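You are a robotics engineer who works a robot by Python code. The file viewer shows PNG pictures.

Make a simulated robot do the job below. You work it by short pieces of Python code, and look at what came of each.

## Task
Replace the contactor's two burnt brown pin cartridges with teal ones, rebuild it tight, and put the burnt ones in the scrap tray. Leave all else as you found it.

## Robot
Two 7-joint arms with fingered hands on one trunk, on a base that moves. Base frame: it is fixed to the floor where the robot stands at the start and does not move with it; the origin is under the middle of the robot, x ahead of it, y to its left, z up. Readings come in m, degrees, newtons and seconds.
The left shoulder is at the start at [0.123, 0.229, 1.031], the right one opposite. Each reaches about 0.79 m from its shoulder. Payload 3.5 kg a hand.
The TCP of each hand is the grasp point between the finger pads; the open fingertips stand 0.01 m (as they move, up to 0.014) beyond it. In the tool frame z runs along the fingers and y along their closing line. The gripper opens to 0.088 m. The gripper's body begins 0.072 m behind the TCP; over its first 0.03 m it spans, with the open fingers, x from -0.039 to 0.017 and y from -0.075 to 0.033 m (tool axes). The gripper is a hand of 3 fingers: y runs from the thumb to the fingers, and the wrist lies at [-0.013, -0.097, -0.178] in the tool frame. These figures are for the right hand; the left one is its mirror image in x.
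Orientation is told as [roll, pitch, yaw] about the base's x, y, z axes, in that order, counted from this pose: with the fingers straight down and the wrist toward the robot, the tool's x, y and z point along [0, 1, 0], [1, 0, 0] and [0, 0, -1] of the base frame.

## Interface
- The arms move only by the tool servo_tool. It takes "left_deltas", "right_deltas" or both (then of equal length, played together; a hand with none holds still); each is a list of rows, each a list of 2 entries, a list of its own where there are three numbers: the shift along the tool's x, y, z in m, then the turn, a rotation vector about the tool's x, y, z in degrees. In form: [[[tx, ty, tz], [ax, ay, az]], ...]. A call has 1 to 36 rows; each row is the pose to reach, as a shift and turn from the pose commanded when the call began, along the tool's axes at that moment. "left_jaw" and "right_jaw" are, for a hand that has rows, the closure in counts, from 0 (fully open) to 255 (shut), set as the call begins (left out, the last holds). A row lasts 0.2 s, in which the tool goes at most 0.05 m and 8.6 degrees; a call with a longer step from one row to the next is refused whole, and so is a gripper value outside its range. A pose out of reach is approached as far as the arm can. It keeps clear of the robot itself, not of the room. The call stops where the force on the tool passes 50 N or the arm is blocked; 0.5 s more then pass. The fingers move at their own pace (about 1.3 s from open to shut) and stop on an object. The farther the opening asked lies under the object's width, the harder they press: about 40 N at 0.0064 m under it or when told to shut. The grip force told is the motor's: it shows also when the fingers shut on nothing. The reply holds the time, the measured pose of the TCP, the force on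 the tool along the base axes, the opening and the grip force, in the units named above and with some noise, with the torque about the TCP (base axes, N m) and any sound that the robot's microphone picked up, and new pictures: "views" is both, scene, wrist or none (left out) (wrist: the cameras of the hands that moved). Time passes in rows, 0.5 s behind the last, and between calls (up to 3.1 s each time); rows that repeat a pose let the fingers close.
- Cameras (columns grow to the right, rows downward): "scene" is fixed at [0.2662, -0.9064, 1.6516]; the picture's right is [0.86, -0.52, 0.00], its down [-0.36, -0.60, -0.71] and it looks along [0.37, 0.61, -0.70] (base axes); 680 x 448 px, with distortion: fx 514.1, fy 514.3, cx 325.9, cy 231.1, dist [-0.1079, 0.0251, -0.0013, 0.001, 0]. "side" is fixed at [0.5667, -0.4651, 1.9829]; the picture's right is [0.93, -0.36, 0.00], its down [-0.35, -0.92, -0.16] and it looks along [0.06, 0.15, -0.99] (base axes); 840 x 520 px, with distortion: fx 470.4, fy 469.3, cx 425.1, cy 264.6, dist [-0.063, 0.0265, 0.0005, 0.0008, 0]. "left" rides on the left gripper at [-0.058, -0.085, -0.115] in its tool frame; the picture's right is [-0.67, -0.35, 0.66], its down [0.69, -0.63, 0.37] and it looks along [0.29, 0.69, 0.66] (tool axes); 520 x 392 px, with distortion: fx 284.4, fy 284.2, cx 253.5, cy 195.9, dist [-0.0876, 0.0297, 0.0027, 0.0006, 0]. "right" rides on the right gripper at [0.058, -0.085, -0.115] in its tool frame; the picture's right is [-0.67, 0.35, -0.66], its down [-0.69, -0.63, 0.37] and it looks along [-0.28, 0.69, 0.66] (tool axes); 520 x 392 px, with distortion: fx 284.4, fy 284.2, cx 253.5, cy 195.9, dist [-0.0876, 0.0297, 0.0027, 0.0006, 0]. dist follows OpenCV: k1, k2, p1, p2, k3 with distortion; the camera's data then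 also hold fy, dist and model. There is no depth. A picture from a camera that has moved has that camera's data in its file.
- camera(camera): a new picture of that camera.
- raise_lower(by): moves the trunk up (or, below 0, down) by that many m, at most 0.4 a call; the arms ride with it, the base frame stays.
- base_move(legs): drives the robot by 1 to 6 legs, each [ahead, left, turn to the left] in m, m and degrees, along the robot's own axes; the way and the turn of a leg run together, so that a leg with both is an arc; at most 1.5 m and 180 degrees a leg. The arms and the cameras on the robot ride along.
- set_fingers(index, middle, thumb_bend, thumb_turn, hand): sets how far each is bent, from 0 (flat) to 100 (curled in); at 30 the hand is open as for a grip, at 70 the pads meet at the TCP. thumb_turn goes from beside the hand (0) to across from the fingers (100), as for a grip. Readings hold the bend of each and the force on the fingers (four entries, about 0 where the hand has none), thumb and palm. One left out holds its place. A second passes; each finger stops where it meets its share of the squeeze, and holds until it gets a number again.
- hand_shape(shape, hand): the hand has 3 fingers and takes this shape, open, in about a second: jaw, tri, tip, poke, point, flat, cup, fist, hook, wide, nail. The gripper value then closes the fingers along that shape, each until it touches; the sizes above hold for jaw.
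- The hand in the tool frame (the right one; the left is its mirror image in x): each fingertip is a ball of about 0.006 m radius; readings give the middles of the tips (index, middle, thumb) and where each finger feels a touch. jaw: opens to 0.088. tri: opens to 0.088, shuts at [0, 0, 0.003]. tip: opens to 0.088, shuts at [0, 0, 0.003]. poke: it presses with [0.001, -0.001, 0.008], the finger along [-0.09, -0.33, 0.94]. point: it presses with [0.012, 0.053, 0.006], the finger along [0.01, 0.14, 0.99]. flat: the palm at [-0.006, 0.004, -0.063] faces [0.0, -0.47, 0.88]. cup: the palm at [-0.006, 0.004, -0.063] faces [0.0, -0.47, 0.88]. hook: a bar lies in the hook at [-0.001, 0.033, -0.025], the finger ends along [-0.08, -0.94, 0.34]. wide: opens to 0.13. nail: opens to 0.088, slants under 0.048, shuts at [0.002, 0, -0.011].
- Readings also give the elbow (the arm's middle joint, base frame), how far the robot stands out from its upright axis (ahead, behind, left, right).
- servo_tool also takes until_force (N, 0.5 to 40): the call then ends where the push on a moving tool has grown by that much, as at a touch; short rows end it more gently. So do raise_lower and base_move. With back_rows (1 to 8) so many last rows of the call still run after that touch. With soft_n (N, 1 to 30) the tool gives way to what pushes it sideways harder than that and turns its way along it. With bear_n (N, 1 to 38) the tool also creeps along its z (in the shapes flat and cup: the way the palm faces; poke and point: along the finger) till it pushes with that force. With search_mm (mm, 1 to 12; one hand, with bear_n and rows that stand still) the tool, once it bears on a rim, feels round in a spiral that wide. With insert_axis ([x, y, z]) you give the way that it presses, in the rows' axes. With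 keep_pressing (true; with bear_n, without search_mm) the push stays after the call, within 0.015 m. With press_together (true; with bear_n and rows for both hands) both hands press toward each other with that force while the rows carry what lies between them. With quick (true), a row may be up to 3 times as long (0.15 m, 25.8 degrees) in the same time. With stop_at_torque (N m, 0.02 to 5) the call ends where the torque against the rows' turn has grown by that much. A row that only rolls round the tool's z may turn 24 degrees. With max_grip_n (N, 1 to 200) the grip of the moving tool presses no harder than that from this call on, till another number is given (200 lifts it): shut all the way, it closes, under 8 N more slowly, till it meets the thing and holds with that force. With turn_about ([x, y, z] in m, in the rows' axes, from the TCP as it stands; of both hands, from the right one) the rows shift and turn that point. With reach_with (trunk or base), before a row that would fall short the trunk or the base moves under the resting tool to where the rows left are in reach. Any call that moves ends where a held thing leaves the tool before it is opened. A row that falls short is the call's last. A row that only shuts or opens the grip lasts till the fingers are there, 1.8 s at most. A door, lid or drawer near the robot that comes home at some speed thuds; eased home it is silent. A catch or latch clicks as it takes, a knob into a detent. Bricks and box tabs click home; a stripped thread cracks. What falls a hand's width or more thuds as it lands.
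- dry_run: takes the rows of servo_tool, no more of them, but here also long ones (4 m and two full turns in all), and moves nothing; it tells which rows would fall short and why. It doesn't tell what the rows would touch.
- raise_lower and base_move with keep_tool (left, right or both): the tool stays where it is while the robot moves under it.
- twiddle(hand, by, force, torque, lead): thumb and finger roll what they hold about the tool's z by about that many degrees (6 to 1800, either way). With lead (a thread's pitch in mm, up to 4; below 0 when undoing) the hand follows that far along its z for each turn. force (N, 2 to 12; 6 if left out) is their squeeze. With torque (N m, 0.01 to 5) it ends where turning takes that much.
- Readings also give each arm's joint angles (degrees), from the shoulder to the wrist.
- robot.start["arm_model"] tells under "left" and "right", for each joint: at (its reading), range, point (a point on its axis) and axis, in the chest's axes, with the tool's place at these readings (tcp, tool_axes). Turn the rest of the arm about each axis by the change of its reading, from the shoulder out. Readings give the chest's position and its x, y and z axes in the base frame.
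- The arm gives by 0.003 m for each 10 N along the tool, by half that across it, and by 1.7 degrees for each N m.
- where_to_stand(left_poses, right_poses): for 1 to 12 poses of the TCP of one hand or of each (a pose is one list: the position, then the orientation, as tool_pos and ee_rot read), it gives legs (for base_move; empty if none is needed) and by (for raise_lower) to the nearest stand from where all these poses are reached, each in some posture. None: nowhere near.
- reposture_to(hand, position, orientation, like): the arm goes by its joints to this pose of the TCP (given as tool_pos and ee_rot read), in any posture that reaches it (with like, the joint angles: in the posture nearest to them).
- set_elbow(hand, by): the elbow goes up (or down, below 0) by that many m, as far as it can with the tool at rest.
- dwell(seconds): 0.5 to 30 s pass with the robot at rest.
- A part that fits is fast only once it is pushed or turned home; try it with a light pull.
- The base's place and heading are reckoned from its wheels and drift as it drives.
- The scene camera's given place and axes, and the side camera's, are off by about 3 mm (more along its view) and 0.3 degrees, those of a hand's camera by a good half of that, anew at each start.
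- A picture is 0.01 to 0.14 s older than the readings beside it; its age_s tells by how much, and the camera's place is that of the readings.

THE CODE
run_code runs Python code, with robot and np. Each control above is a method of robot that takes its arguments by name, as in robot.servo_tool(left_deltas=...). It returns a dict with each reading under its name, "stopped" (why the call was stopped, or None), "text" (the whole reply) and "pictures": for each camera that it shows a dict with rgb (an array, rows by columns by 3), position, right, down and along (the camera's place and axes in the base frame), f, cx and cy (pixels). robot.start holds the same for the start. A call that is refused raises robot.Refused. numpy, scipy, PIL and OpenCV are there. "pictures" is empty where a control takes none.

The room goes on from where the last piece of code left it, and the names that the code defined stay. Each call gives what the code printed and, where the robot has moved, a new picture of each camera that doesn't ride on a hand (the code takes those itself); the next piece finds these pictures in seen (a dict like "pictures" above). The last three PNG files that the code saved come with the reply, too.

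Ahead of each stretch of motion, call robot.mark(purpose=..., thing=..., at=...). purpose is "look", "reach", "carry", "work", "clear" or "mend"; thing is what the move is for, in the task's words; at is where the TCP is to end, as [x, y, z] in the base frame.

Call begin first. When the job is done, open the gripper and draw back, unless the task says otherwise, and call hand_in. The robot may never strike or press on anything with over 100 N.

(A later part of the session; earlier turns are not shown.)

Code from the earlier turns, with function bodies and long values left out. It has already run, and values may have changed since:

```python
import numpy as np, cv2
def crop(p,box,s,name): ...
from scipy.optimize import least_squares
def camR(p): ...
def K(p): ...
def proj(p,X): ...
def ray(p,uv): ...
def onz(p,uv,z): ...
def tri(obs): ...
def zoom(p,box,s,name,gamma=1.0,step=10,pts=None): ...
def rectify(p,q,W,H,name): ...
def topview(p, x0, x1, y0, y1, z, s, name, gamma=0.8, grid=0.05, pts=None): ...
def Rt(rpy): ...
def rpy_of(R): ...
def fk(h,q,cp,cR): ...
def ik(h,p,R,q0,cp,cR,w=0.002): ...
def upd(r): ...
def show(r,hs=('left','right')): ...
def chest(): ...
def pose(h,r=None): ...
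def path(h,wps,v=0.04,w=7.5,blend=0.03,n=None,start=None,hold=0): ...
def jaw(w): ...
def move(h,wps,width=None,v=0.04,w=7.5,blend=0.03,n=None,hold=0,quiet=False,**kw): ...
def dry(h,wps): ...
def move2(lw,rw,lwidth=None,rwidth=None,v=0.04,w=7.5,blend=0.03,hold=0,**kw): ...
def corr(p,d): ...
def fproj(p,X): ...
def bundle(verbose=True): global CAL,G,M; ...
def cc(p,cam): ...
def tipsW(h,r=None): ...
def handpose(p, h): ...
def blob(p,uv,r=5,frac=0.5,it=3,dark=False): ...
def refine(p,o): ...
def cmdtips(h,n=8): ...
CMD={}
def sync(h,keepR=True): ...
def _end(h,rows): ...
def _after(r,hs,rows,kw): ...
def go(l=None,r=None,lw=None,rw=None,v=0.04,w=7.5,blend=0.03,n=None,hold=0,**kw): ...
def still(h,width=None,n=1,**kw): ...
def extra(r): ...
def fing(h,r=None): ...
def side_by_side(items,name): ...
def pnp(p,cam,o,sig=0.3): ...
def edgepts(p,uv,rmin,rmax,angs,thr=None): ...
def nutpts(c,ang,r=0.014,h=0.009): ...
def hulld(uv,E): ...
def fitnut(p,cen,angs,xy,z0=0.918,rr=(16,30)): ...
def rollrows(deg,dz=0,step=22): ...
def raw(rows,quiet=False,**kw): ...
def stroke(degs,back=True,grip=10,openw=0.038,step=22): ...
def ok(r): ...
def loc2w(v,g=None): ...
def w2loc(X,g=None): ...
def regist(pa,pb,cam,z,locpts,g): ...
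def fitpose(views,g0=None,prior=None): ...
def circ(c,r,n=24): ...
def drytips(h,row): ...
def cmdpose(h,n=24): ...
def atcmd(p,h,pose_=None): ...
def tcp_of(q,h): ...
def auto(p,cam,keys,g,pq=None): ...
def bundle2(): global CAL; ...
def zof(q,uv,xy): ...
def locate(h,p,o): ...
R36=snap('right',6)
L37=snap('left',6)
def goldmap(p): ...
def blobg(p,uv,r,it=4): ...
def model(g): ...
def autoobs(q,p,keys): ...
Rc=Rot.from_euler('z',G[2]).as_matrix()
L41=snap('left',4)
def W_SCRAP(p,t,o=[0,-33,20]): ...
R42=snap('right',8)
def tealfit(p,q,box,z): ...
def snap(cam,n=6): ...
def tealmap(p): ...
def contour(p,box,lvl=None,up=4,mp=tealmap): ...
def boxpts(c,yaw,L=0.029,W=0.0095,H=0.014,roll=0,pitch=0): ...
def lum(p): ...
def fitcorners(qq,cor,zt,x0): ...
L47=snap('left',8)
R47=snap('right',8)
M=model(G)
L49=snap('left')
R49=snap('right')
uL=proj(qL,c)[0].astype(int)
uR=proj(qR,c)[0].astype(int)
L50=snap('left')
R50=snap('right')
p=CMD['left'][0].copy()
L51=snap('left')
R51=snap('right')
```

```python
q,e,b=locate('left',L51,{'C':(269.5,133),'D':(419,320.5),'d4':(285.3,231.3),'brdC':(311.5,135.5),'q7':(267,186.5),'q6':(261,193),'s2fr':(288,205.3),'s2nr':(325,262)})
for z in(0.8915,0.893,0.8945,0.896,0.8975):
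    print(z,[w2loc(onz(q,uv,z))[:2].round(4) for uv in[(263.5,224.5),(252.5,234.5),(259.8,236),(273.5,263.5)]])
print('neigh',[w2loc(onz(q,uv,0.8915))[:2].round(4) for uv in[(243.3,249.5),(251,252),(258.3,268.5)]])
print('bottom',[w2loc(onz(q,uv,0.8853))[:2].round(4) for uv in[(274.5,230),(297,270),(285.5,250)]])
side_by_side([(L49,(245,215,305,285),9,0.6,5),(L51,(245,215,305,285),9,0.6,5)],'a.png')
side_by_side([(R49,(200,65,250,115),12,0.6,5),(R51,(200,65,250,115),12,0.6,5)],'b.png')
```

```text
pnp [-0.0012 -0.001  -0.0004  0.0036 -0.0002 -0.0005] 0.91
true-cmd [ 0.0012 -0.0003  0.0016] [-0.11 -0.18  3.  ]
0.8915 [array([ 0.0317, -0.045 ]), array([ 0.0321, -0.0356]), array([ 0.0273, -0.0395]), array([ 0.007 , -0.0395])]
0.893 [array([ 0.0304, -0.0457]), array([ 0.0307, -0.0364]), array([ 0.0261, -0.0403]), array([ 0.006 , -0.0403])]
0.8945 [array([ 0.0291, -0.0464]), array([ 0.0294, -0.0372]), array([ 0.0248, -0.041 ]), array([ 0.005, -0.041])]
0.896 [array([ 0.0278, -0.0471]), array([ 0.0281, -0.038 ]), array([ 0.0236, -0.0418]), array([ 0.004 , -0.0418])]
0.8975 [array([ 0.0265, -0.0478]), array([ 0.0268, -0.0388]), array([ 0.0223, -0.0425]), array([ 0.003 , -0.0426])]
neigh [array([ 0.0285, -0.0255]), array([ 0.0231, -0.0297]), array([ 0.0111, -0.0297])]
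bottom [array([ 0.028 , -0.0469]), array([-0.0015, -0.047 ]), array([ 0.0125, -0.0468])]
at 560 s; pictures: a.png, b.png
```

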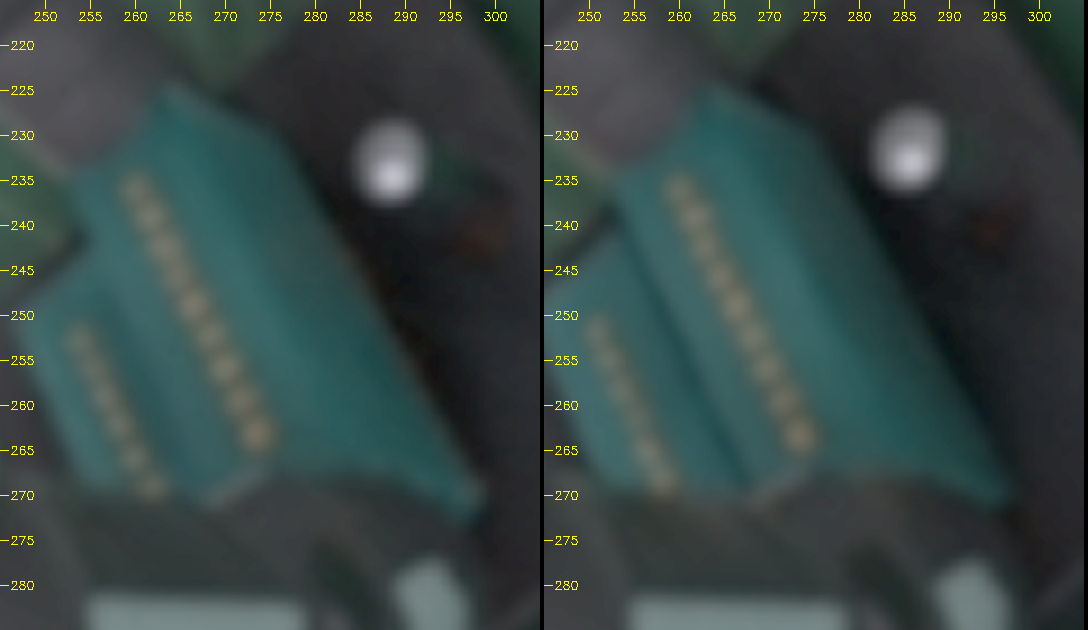

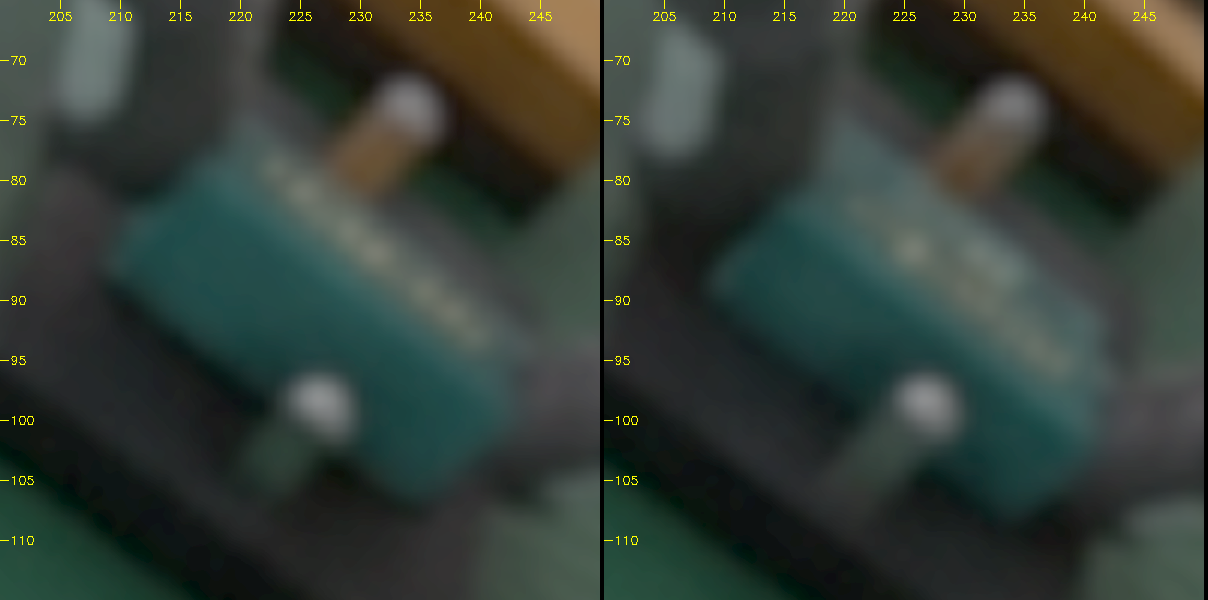

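```python
p=CMD['left'][0].copy()
robot.mark(purpose='work',thing='teal cartridge',at=[p[0],p[1],0.892])
r=still('left',None,3,bear_n=10,search_mm=1.5,max_grip_n=12)
fing('left');print(CMD['left'][0])
L52=snap('left');R52=snap('right')
side_by_side([(L51,(240,215,305,285),9,0.6,5),(L52,(240,215,305,285),9,0.6,5)],'a.png')
side_by_side([(R51,(200,65,250,115),12,0.6,5),(R52,(200,65,250,115),12,0.6,5)],'b.png')
```

```text
t 576.5 stopped: None
  left [0.6404, -0.5272, 0.8964] [0.0, -0.1, 3.0] F [0.6, 0.5, -0.2] T [0.01, -0.03, 0.0] w 0.0254 g 12.1 q [116.6, 11.8, -105.9, 68.8, 95.4, -71.5, 114.7]
   >> left_mean force: [0.96, -0.29, 4.47]
   >> left_touch: [[0.0007, 0.0156, 0.0031], -, [-0.0001, -0.0151, 0.0022]]
   >> right_mean force: [0.02, 0.06, -0.18]
   >> right_touch: [[0.0044, 0.0212, 0.0025], [-0.0078, 0.0205, 0.0029], [-0.0003, -0.0236, 0.0016]]
   >> the left tool went since the first touch: [0.0007, -0.0012, 0.0011]
   left tips [[-0.0007, 0.0186, 0.0029], [0.0067, -0.0017, -0.0497], [-0.0011, -0.0189, 0.0022]] ff [11.3, 0.1, 0.0, 0.0, 11.1, 0.0] bend [59.0, 100.0, 59.0, 100.0]
[ 0.638  -0.5263  0.8967]
at 576 s; pictures: scene, side, a.png, b.png
```

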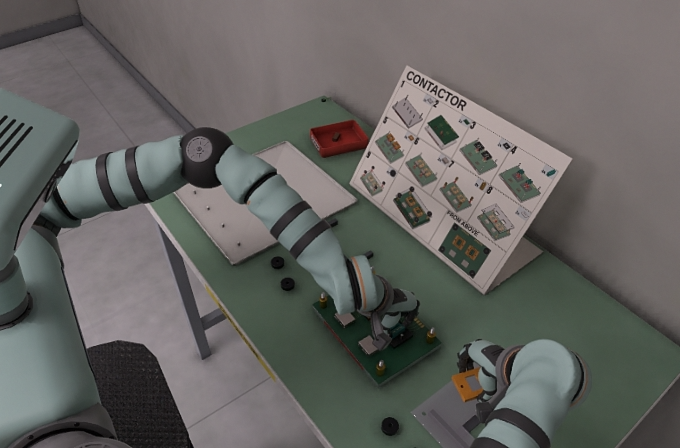

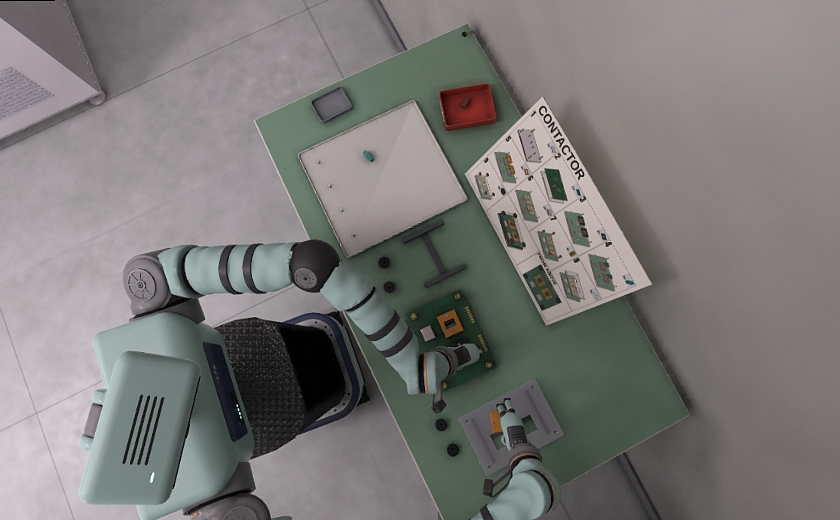

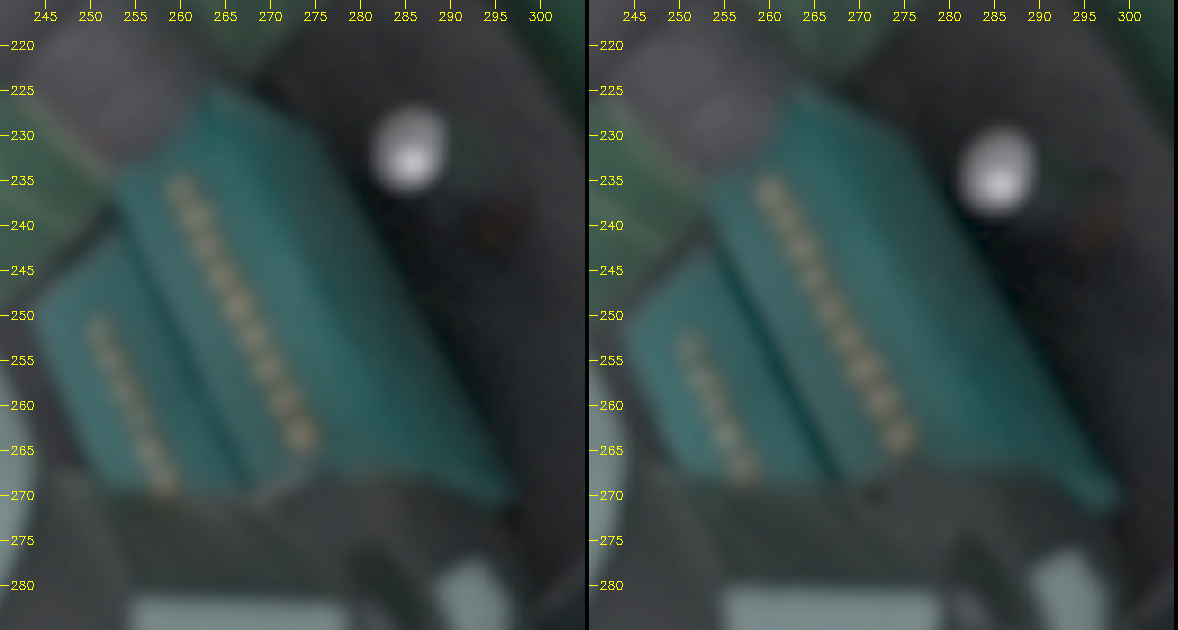

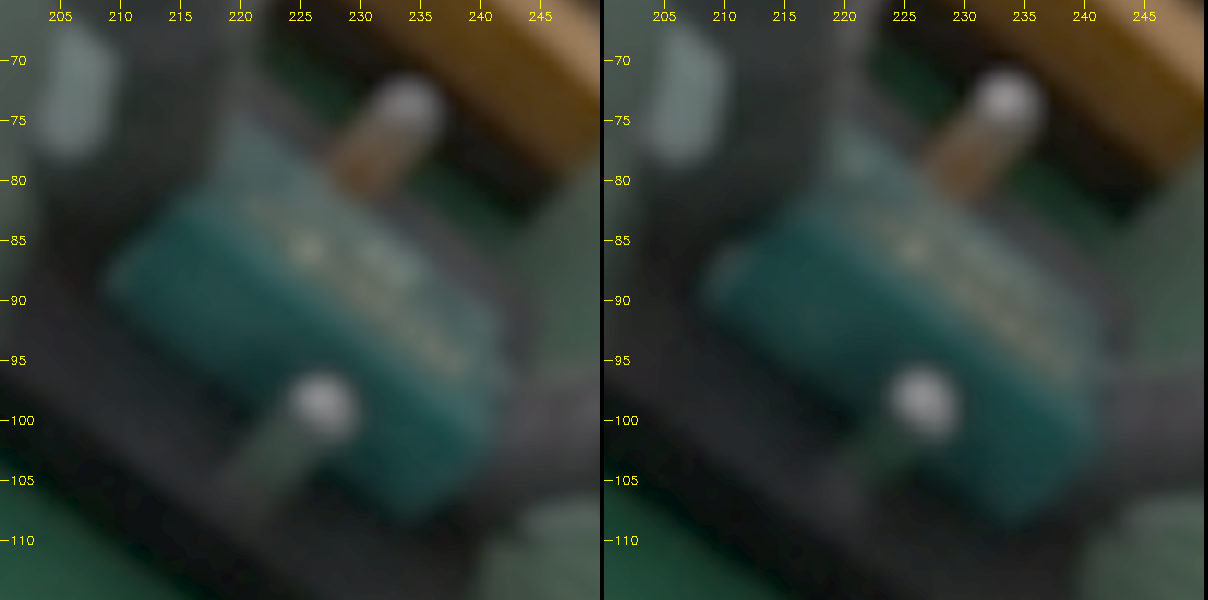

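```python
ks=[k for k in globals() if k[0] in 'LRSD' and k[1:].isdigit() and isinstance(globals()[k],dict)]
for k in ks:
    if int(k[1:])>=36: 
        p=globals()[k];print(k,np.round(p['position'],3),proj(p,loc2w([0.0134,-0.043,0.886]))[0].round(0))
```

```text
R36 [ 0.586 -0.752  1.044] [223.  99.]
L36 [ 0.448 -0.305  1.07 ] [362.  14.]
S36 [ 0.266 -0.906  1.652] [395. 333.]
D36 [ 0.567 -0.465  1.983] [464. 353.]
R37 [ 0.585 -0.754  1.045] [225.  98.]
L37 [ 0.558 -0.585  1.034] [304. 258.]
R38 [ 0.585 -0.754  1.045] [225.  98.]
L38 [ 0.557 -0.589  1.024] [290. 256.]
R39 [ 0.585 -0.754  1.045] [225.  98.]
L39 [ 0.557 -0.59   0.997] [261. 246.]
R40 [ 0.585 -0.754  1.045] [225.  98.]
L40 [ 0.557 -0.589  0.997] [261. 245.]
R41 [ 0.585 -0.754  1.045] [225.  98.]
L41 [ 0.558 -0.589  1.013] [280. 254.]
L42 [ 0.757 -0.053  0.962] [-18. 318.]
S42 [ 0.266 -0.906  1.652] [395. 333.]
R42 [ 0.586 -0.753  1.045] [224.  98.]
L43 [ 0.757 -0.053  0.962] [-18. 318.]
L44 [ 0.49  -0.136  1.025] [ 6951253. -5676599.]
S44 [ 0.266 -0.906  1.652] [395. 333.]
D44 [ 0.567 -0.465  1.983] [464. 353.]
L45 [ 0.491 -0.133  0.991] [ 8.2689e+08 -7.7722e+08]
L46 [ 0.492 -0.135  0.992] [ 4.9156e+08 -4.5797e+08]
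L47 [ 0.558 -0.589  1.02 ] [289. 259.]
R47 [ 0.586 -0.753  1.045] [224.  98.]
L48 [ 0.556 -0.588  1.015] [283. 251.]
R48 [ 0.586 -0.753  1.045] [224.  98.]
L49 [ 0.556 -0.588  1.015] [283. 251.]
R49 [ 0.586 -0.753  1.045] [224.  98.]
L50 [ 0.555 -0.589  1.009] [275. 249.]
R50 [ 0.586 -0.753  1.045] [224.  98.]
L51 [ 0.556 -0.587  1.009] [278. 248.]
R51 [ 0.586 -0.753  1.045] [224.  98.]
L52 [ 0.558 -0.59   1.012] [278. 254.]
R52 [ 0.586 -0.753  1.045] [224.  98.]
at 576 s; pictures: none, as the robot has not moved
```

```python
side_by_side([(R36,(195,65,255,120),10,0.5,5),(R42,(195,65,255,120),10,0.4,5)],'a.png')
side_by_side([(L37,(265,225,340,295),8,0.5,5),(L41,(240,215,315,285),8,0.5,5)],'b.png')
side_by_side([(L47,(245,215,320,290),8,0.5,5),(R47,(195,60,255,120),10,0.5,5)],'c.png')
```

```text
at 576 s; pictures: a.png, b.png, c.png
```

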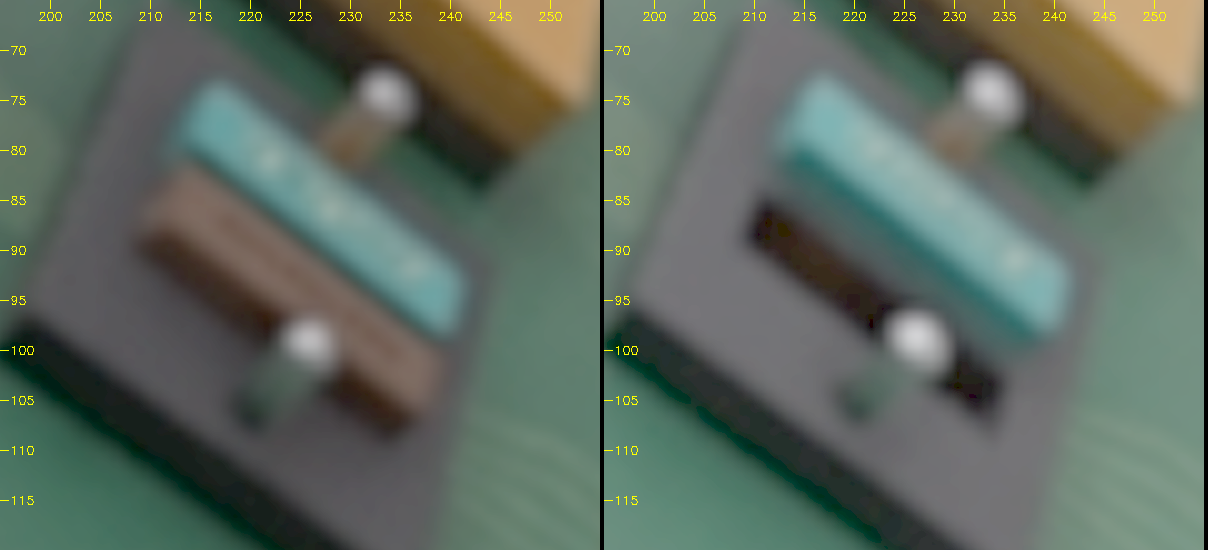

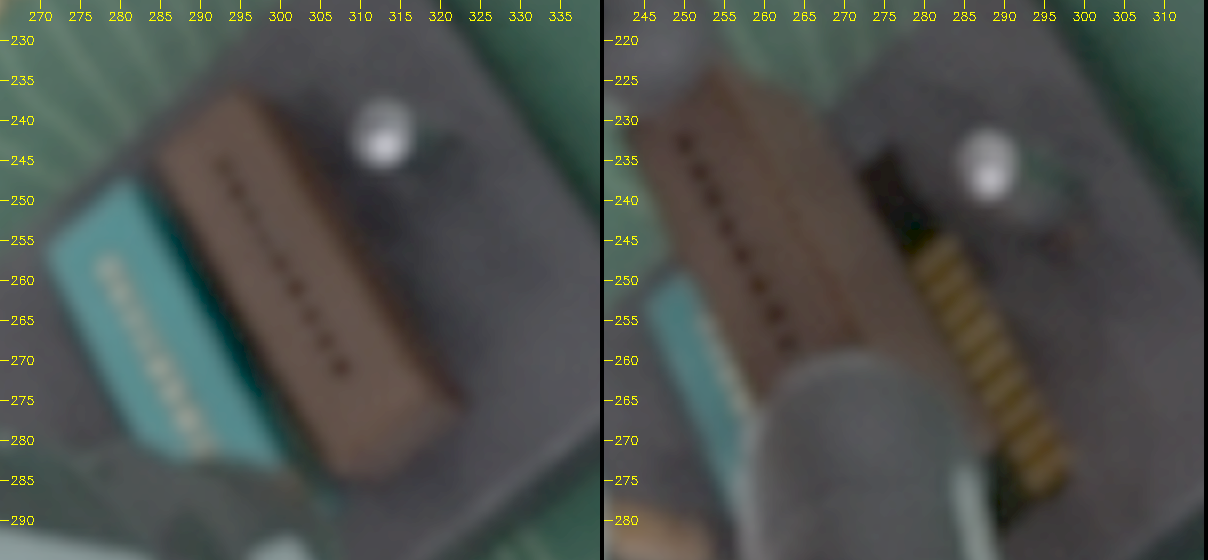

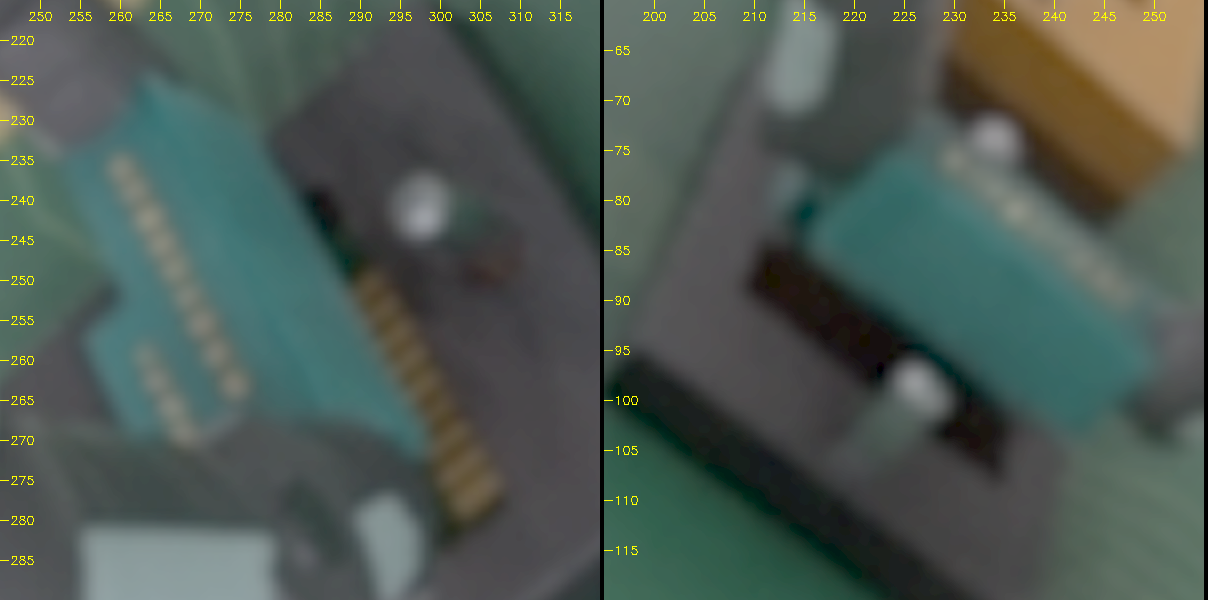

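```python
zoom(R42,(130,20,300,190),6,'a.png',0.6,10,pts=proj(cc(atcmd(R42,'right'),'right'),[M[k] for k in M]))
zoom(R42,(200,66,248,114),20,'b.png',0.5,2)
zoom(R47,(205,66,255,114),20,'c.png',0.6,2)
```

```text
at 576 s; pictures: a.png, b.png, c.png
```

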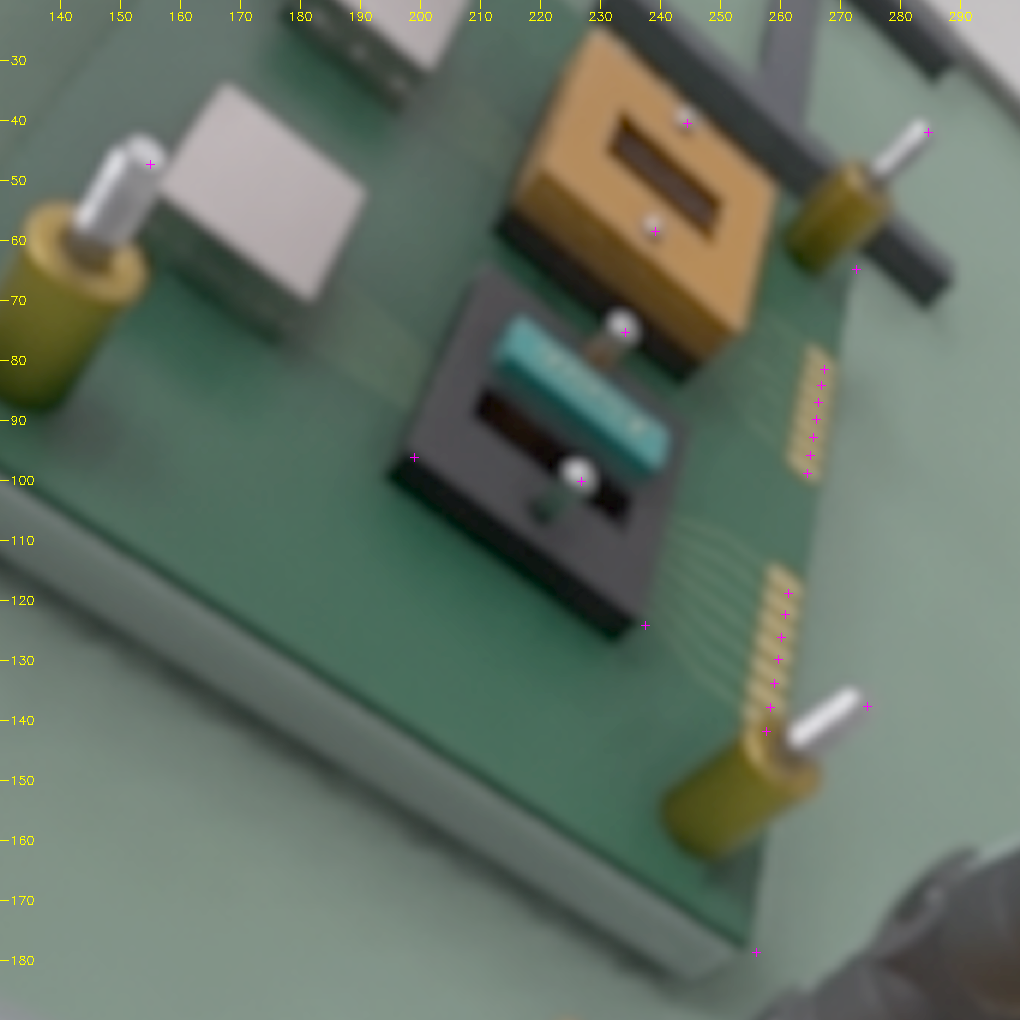

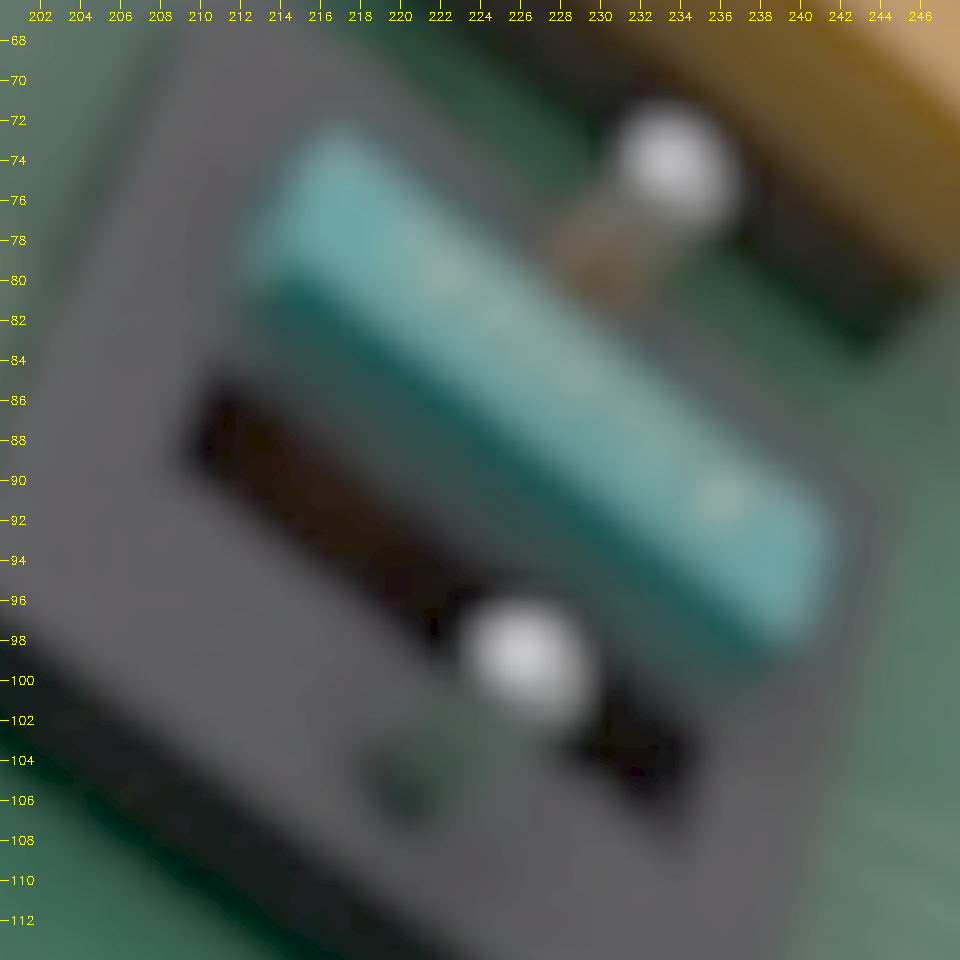

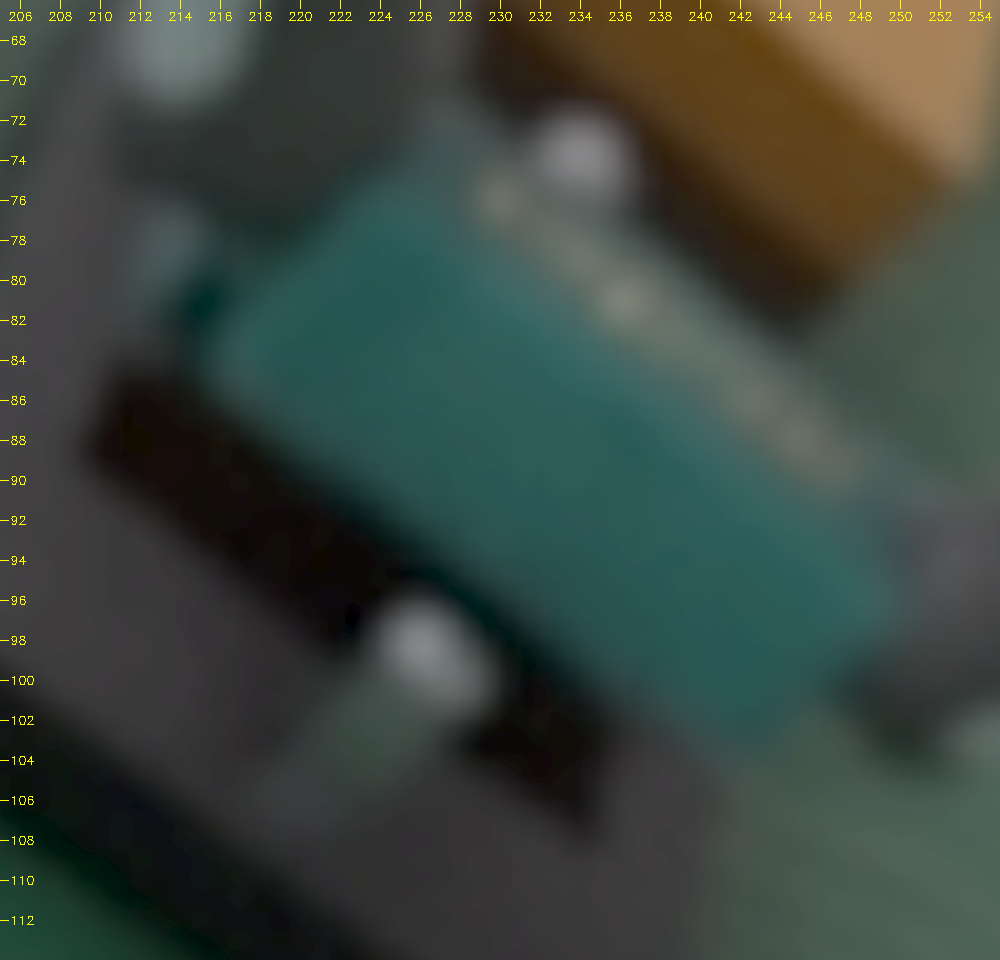

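```python
qr,e,b=locate('right',R42,{'D':(153.7,45.5),'C':(272.3,136),'B':(283.5,41),'d4':(226.3,99),'d3':(233.6,74.5),'d2':(238.6,57.3),'d1':(244,39.5),'brdC':(254.5,178)})
print('pocket',[w2loc(onz(qr,uv,0.8853))[:2].round(4) for uv in[(208.8,89.3),(210.8,84.5),(234,108.3),(235.5,102.8)]])
for z in (0.889,0.8905,0.8915):
    print('neigh',z,[w2loc(onz(qr,uv,z))[:2].round(4) for uv in[(216.7,72.3),(213.8,78.5),(242,92),(240,98.5)]])
print('neigh base',[w2loc(onz(qr,uv,0.8853))[:2].round(4) for uv in[(212.5,82),(236.5,100.5)]])
print('sock',[w2loc(onz(qr,uv,0.8853))[:2].round(4) for uv in[(197.3,95),(236,123),(211,64),(245,91)]])
zoom(L41,(240,200,320,300),10,'a.png',0.55,5)
zoom(L41,(200,90,480,370),3,'b.png',0.7,20)
```

```text
pnp [ 0.0009  0.0009 -0.0002 -0.0008  0.0012 -0.0022] 0.87
true-cmd [ 0.0012 -0.0008  0.0005] [ 0.07 -0.12 74.87]
pocket [array([-0.0005, -0.0461]), array([-0.0003, -0.0382]), array([ 0.029, -0.046]), array([ 0.0291, -0.0373])]
neigh 0.889 [array([-0.0002, -0.0217]), array([-0.0008, -0.033 ]), array([ 0.0312, -0.0209]), array([ 0.0308, -0.0322])]
neigh 0.8905 [array([-0.0007, -0.0241]), array([-0.0013, -0.0352]), array([ 0.0304, -0.0233]), array([ 0.03  , -0.0345])]
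neigh 0.8915 [array([-0.001 , -0.0256]), array([-0.0016, -0.0367]), array([ 0.0299, -0.0248]), array([ 0.0295, -0.036 ])]
neigh base [array([ 0.0004, -0.0333]), array([ 0.0295, -0.0332])]
sock [array([-0.0082, -0.0627]), array([ 0.0349, -0.0623]), array([-0.0073, -0.0107]), array([ 0.0363, -0.01  ])]
at 576 s; pictures: a.png, b.png
```

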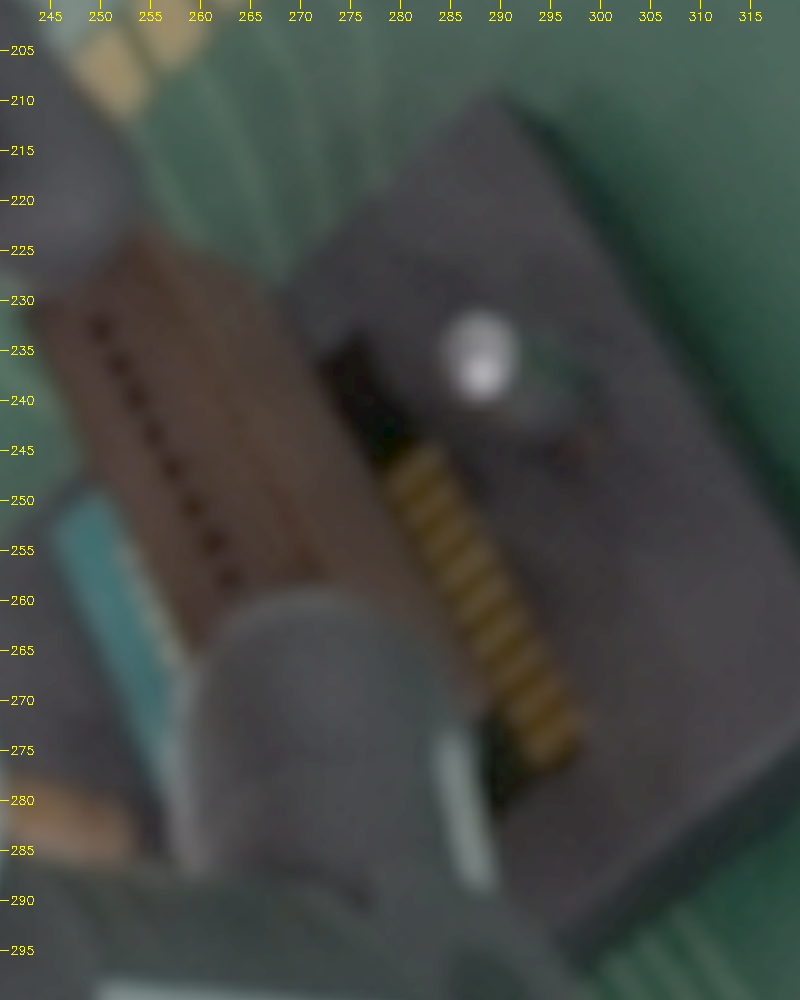

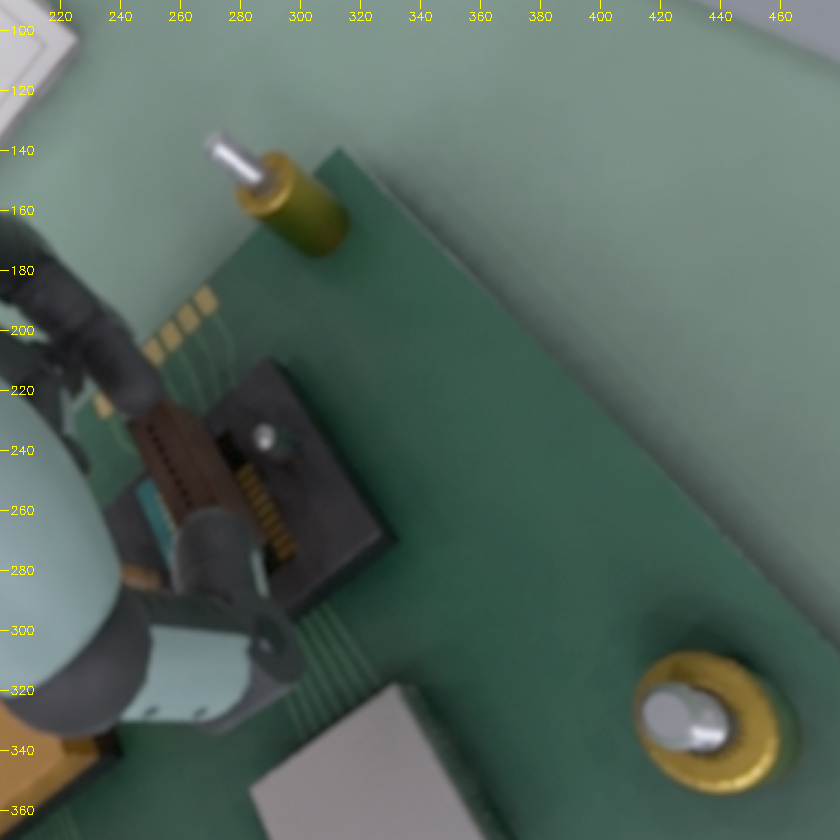

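```python
def track(pa,pb,uv,guess=None,h=9):
    A=cv2.cvtColor(pa['rgb'],cv2.COLOR_RGB2GRAY).astype(np.float32);B=cv2.cvtColor(pb['rgb'],cv2.COLOR_RGB2GRAY).astype(np.float32)
    uv=np.array(uv,float);g=np.array(uv if guess is None else guess,float)
    T=cv2.getRectSubPix(A,(2*h+1,2*h+1),tuple(uv));T=(T-T.mean())/T.std()
    from scipy.ndimage import map_coordinates
    yy,xx=np.mgrid[-h:h+1,-h:h+1]
    def f(x):
        P=map_coordinates(B,[x[1]+yy,x[0]+xx],order=3,mode='nearest') if False else cv2.getRectSubPix(B,(2*h+1,2*h+1),(float(x[0]),float(x[1])))
        P=(P-P.mean())/P.std();return (P-T).ravel().astype(float)
    best=min(((np.sum(f(g+[dx,dy])**2),dx,dy) for dx in range(-8,9) for dy in range(-8,9)))
    s=least_squares(f,g+best[1:],diff_step=None,jac=lambda x:np.stack([(f(x+d)-f(x-d))/0.6 for d in(np.array([.3,0]),np.array([0,.3]))],1))
    return s.x
O51={'C':(269.5,133),'D':(419,320.5),'d4':(285.3,231.3),'brdC':(311.5,135.5),'q7':(267,186.5),'q6':(261,193),'s2fr':(288,205.3),'s2nr':(325,262)}
q51=pnp(atcmd(L51,'left',(np.array([0.638,-0.5258,0.8947]),CMD['left'][1])),'left',O51)
# self-consistent 3D points for L51
ext={'sh1':((329.5,313.3),0.889),'sh2':((281,349.5),0.889)}
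X51={k:onz(q51,O51[k],M[k][2]) for k in O51};X51.update({k:onz(q51,uv,z) for k,(uv,z) in ext.items()})
U51=dict(O51);U51.update({k:v[0] for k,v in ext.items()})
def relcam(p,dz):
    q0=dict(q51);q0['position']=q51['position']+dz
    ks=list(U51);U=np.array([track(L51,p,U51[k],fproj(q0,X51[k][None])[0],h=5 if k=='d4' else 8) for k in ks]);X=np.array([X51[k] for k in ks])
    s=least_squares(lambda d:np.r_[((fproj(corr(q0,d),X)-U)/0.15).ravel(),d/np.repeat([0.003,0.004],3)],np.zeros(6),x_scale=1e-3,loss='soft_l1')
    q=corr(q0,s.x);a,b=tcp_of(q,'left');print(a.round(4),rpy_of(b).round(2),np.abs(fproj(q,X)-U).max().round(2));return q
print(tcp_of(q51,'left')[0])
q49=relcam(L49,np.array([0,0,0.0045]));q50=relcam(L50,np.zeros(3));q52=relcam(L52,np.array([0,0,0.002]))
for p in (L49,L50,L52):
    print([ (track(L51,p,uv,h=4)-uv).round(2) for uv in [(260,236.5),(273,263),(263.5,224.5)]])
```

```text
pnp [-0.0012 -0.001  -0.0005  0.0036 -0.0002 -0.0005] 0.91
[ 0.6391 -0.5261  0.8963]
[ 0.6384 -0.5267  0.9001] [-0.12 -0.07  3.02] 0.66
[ 0.6385 -0.5262  0.8965] [-0.12 -0.2   3.  ] 0.54
[ 0.6395 -0.5272  0.8974] [-0.11  0.01  3.05] 2.09
[array([-0.02, -0.06]), array([ 0.15, -0.22]), array([-0.02, -0.04])]
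[array([-0.14, -0.27]), array([ 0.09, -0.18]), array([0.16, 0.01])]
[array([-0.01,  0.05]), array([ 0.88, -0.24]), array([-0.72,  0.02])]
at 576 s; pictures: none, as the robot has not moved
```

```python
from scipy.ndimage import map_coordinates
import matplotlib
```

```text
Traceback (most recent call last):
  File "code100", line 2, in <module>
    import matplotlib
ModuleNotFoundError: No module named 'matplotlib'
at 576 s; pictures: none, as the robot has not moved
```

```python
from scipy.ndimage import map_coordinates
def prof(p,a,b,n=(0.88,-0.47),rng_=np.arange(-6,6.1,1),ch=None):
    im=p['rgb'].astype(float)
    out=[]
    for s in rng_:
        P=np.linspace(a,b,9)+s*np.array(n)
        out.append([map_coordinates(im[...,c],[P[:,1],P[:,0]],order=1).mean() for c in range(3)])
    return np.array(out)
np.set_printoptions(linewidth=200)
for seg in[((277,234),(281,241.5)),((291,259),(295,266))]:
    for nme in('L47','L49','L50','L51','L52'):
        o=prof(globals()[nme],*seg);print(nme,'G',o[:,1].round(0).astype(int),' G-R',(o[:,1]-o[:,0]).round(0).astype(int))
    print()
side_by_side([(L49,(255,215,305,280),6,0.5,5),(L50,(255,215,305,280),6,0.5,5),(L51,(255,215,305,280),6,0.5,5),(L52,(255,215,305,280),6,0.5,5)],'a.png')
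side_by_side([(R49,(202,70,248,115),7,0.45,5),(R50,(202,70,248,115),7,0.45,5),(R51,(202,70,248,115),7,0.45,5),(R52,(202,70,248,115),7,0.45,5)],'b.png')
```

```text
L47 G [51 49 48 47 46 44 41 32 20 15 14 15 16]  G-R [35 34 32 31 30 28 23 16  9  3  1  0  0]
L49 G [40 38 36 34 32 30 26 17  9  6  6  8 14]  G-R [25 23 22 20 19 17 13  9  4  1  0  0  1]
L50 G [38 35 32 29 27 24 19 11  6  6 12 26 45]  G-R [23 20 18 16 14 11  9  6  3  2  2  2  2]
L51 G [35 32 30 28 25 22 17  9  5  5 11 26 46]  G-R [21 19 17 16 14 12  9  5  3  1  1  1  1]
L52 G [36 34 32 30 28 24 18 10  8 17 35 57 77]  G-R [23 21 19 18 17 14 11  6  3  2  1  0  0]

L47 G [45 47 49 50 49 47 44 40 33 28 27 25 21]  G-R [26 28 30 31 30 27 20 11  1 -5 -8 -8 -6]
L49 G [37 38 38 37 34 32 27 19 10  6  6  7  8]  G-R [24 25 26 26 24 20 14  7  2  1  0  1  1]
L50 G [34 33 31 29 26 22 17 11  8  8  9 11 12]  G-R [20 20 20 18 16 13  9  6  3  2  2  2  2]
L51 G [31 31 29 26 23 19 15  9  7  7  8 10 11]  G-R [20 21 20 18 15 12  9  5  3  2  2  2  2]
L52 G [29 30 31 30 29 26 21 13  7  6  7  8 10]  G-R [18 19 21 21 20 18 15 10  5  3  2  2  2]
at 576 s; pictures: a.png, b.png
```

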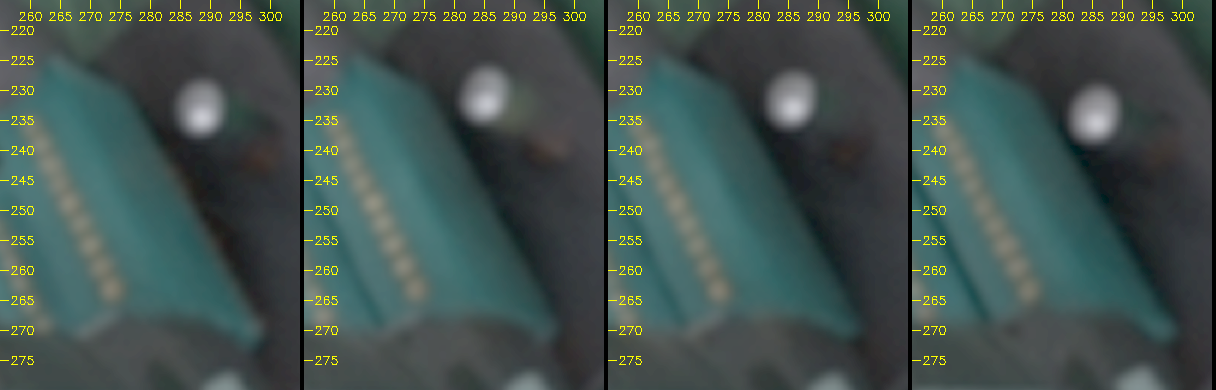

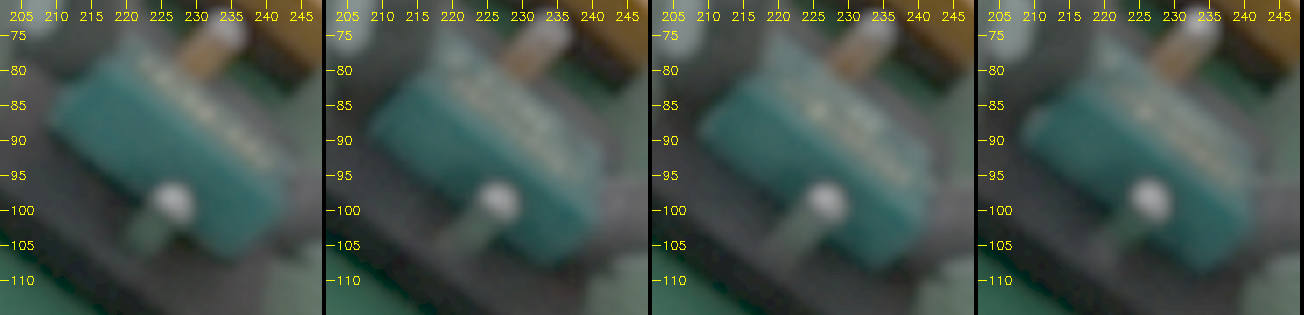

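```python
OR42={'D':(153.7,45.5),'C':(272.3,136),'B':(283.5,41),'d4':(226.3,99),'d3':(233.6,74.5),'brdC':(254.5,178),'s2nr':(197.3,95),'s2fr':(236,123)}
for nme in('R47','R49','R50','R51','R52'):
    print(nme,[(track(R42,globals()[nme],OR42[k],h=7)-OR42[k]).round(2).tolist() for k in('D','C','brdC','s2nr','s2fr')])
for q,p,zt in((q49,L49,0.9001),(q50,L50,0.8965),(q51,L51,0.8963),(q52,L52,0.8974)):
    pins=[track(L51,p,uv,h=4) for uv in[(260,236.5),(273,263)]]
    P=[w2loc(onz(q,uv,zt+0.0005)) for uv in pins];d=P[0]-P[1]
    print(((P[0]+P[1])/2).round(4),'yaw',np.degrees(np.arctan2(d[1],d[0])).round(1))
pins=[(251,252),(258.3,268.5)];P=[w2loc(onz(q51,uv,0.892)) for uv in pins];print(P)
zoom(L52,(235,200,335,300),9,'a.png',0.45,5,pts=fproj(q52,np.array([loc2w([x,y,0.8853]) for x in(-0.0015,0.0285) for y in(-0.0472,-0.0378)])))
```

```text
R47 [[0.65, -0.56], [0.24, -0.43], [0.47, -0.46], [0.34, -0.35], [0.09, -0.62]]
R49 [[0.69, -0.69], [0.38, -0.59], [0.61, -0.55], [0.91, -0.37], [0.01, -1.05]]
R50 [[0.54, -0.82], [0.32, -0.66], [0.47, -0.51], [1.0, 0.0], [0.09, -1.07]]
R51 [[0.81, -0.59], [0.4, -0.58], [0.55, -0.59], [1.43, 0.3], [0.51, -0.83]]
R52 [[0.46, -1.07], [0.01, -0.72], [0.26, -0.78], [1.06, 1.04], [0.71, -0.54]]
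[ 0.0125 -0.0427  0.9006] yaw 0.1
[ 0.0128 -0.0422  0.897 ] yaw 0.1
[ 0.0132 -0.0421  0.8968] yaw -0.2
[ 0.0134 -0.0435  0.8979] yaw 1.3
[array([ 0.0227, -0.03  ,  0.892 ]), array([ 0.0108, -0.03  ,  0.892 ])]
at 576 s; pictures: a.png
```

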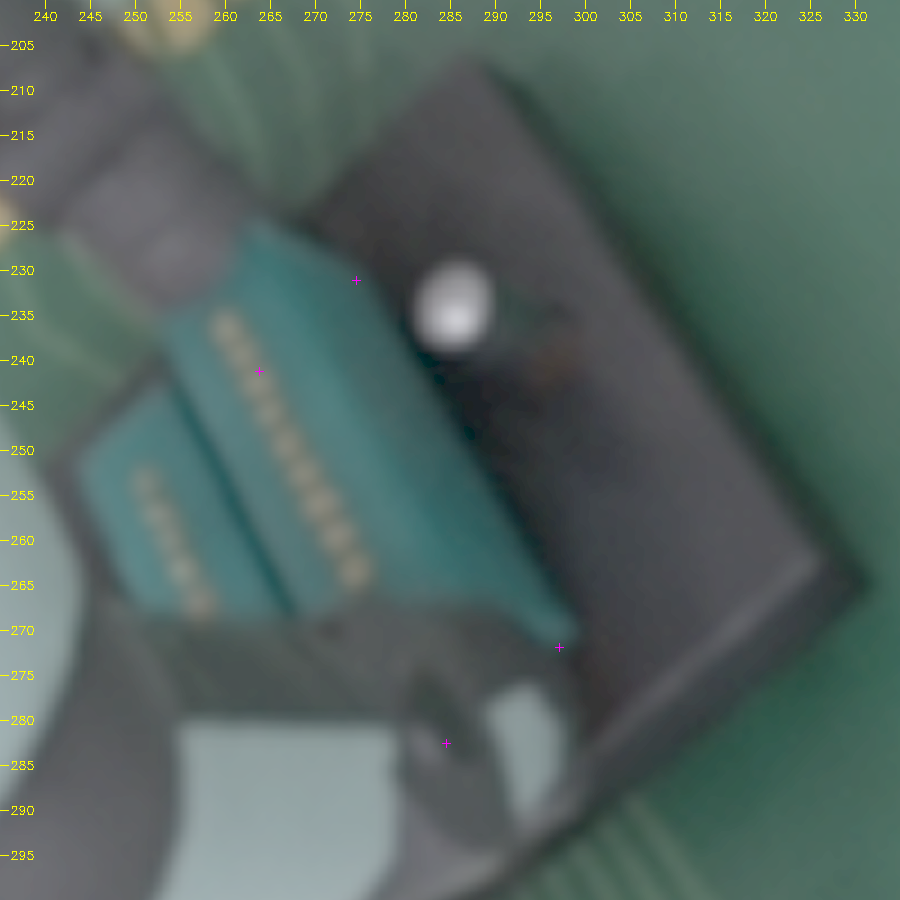

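```python
p=CMD['left'][0].copy();y0=rpy_of(CMD['left'][1]);print(p,y0)
t=p+Rc@np.array([-0.0002,0.0012,0]) if np.ndim(Rc)==2 else None
o=[0,0,y0[2]-1.3]
robot.mark(purpose='mend',thing='teal cartridge',at=[t[0],t[1],0.894])
r=go(l=[(t+[0,0,0.0006],o),([t[0],t[1],0.892],None)],v=0.001,blend=0,until_force=5)
fing('left')
L53=snap('left');R53=snap('right')
def cart(p,q,zt):
    pins=[track(L51,p,uv,h=4) for uv in[(260,236.5),(273,263)]]
    P=[w2loc(onz(q,uv,zt+0.0005)) for uv in pins];d=P[0]-P[1]
    print(np.round(pins,2).tolist(),((P[0]+P[1])/2).round(4),'yaw',np.degrees(np.arctan2(d[1],d[0])).round(1))
q53=relcam(L53,np.zeros(3));cart(L53,q53,tcp_of(q53,'left')[0][2])
side_by_side([(L51,(240,215,305,285),9,0.5,5),(L53,(240,215,305,285),9,0.5,5)],'a.png')
side_by_side([(R51,(200,65,250,115),12,0.5,5),(R53,(200,65,250,115),12,0.5,5)],'b.png')
```

```text
[ 0.638  -0.5263  0.8967] [-0.0297 -0.0261  3.1096]
t 578.8 stopped: stopped in row 9 (left hand): the force on the tool changed by as much as was asked; the commanded pose now lies on the row's line, as far along as the tool got
  left [0.6388, -0.5256, 0.8949] [0.2, 0.0, 2.0] F [1.9, 0.4, 0.1] T [0.01, -0.04, 0.01] w 0.0248 g 11.8 q [116.5, 12.3, -105.8, 69.6, 94.7, -71.0, 114.1]
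   >> left_touch: [[-0.0003, 0.0151, 0.0034], -, [0.0006, -0.0152, 0.0022]]
   >> right_touch: [[0.0054, 0.0217, 0.0047], [-0.0081, 0.0216, 0.0024], [0.0016, -0.0231, 0.0034]]
   >> stopped in row 9 (left hand): the force on the tool changed by as much as was asked; the commanded pose now lies on the row's line, as far along as the tool got
   cmd {'left': array([ 0.638 , -0.5255,  0.8947])}
   left tips [[-0.0007, 0.0186, 0.0029], [0.0067, -0.0017, -0.0497], [0.0012, -0.0193, 0.0022]] ff [12.5, 0.0, 0.1, 0.0, 10.8, 0.0] bend [59.0, 100.0, 60.0, 100.0]
[ 0.6386 -0.5263  0.8967] [-0.05  0.1   2.12] 0.76
[[259.46, 236.69], [272.71, 263.4]] [ 0.0128 -0.042   0.8972] yaw -1.0
at 579 s; pictures: scene, side, a.png, b.png
```

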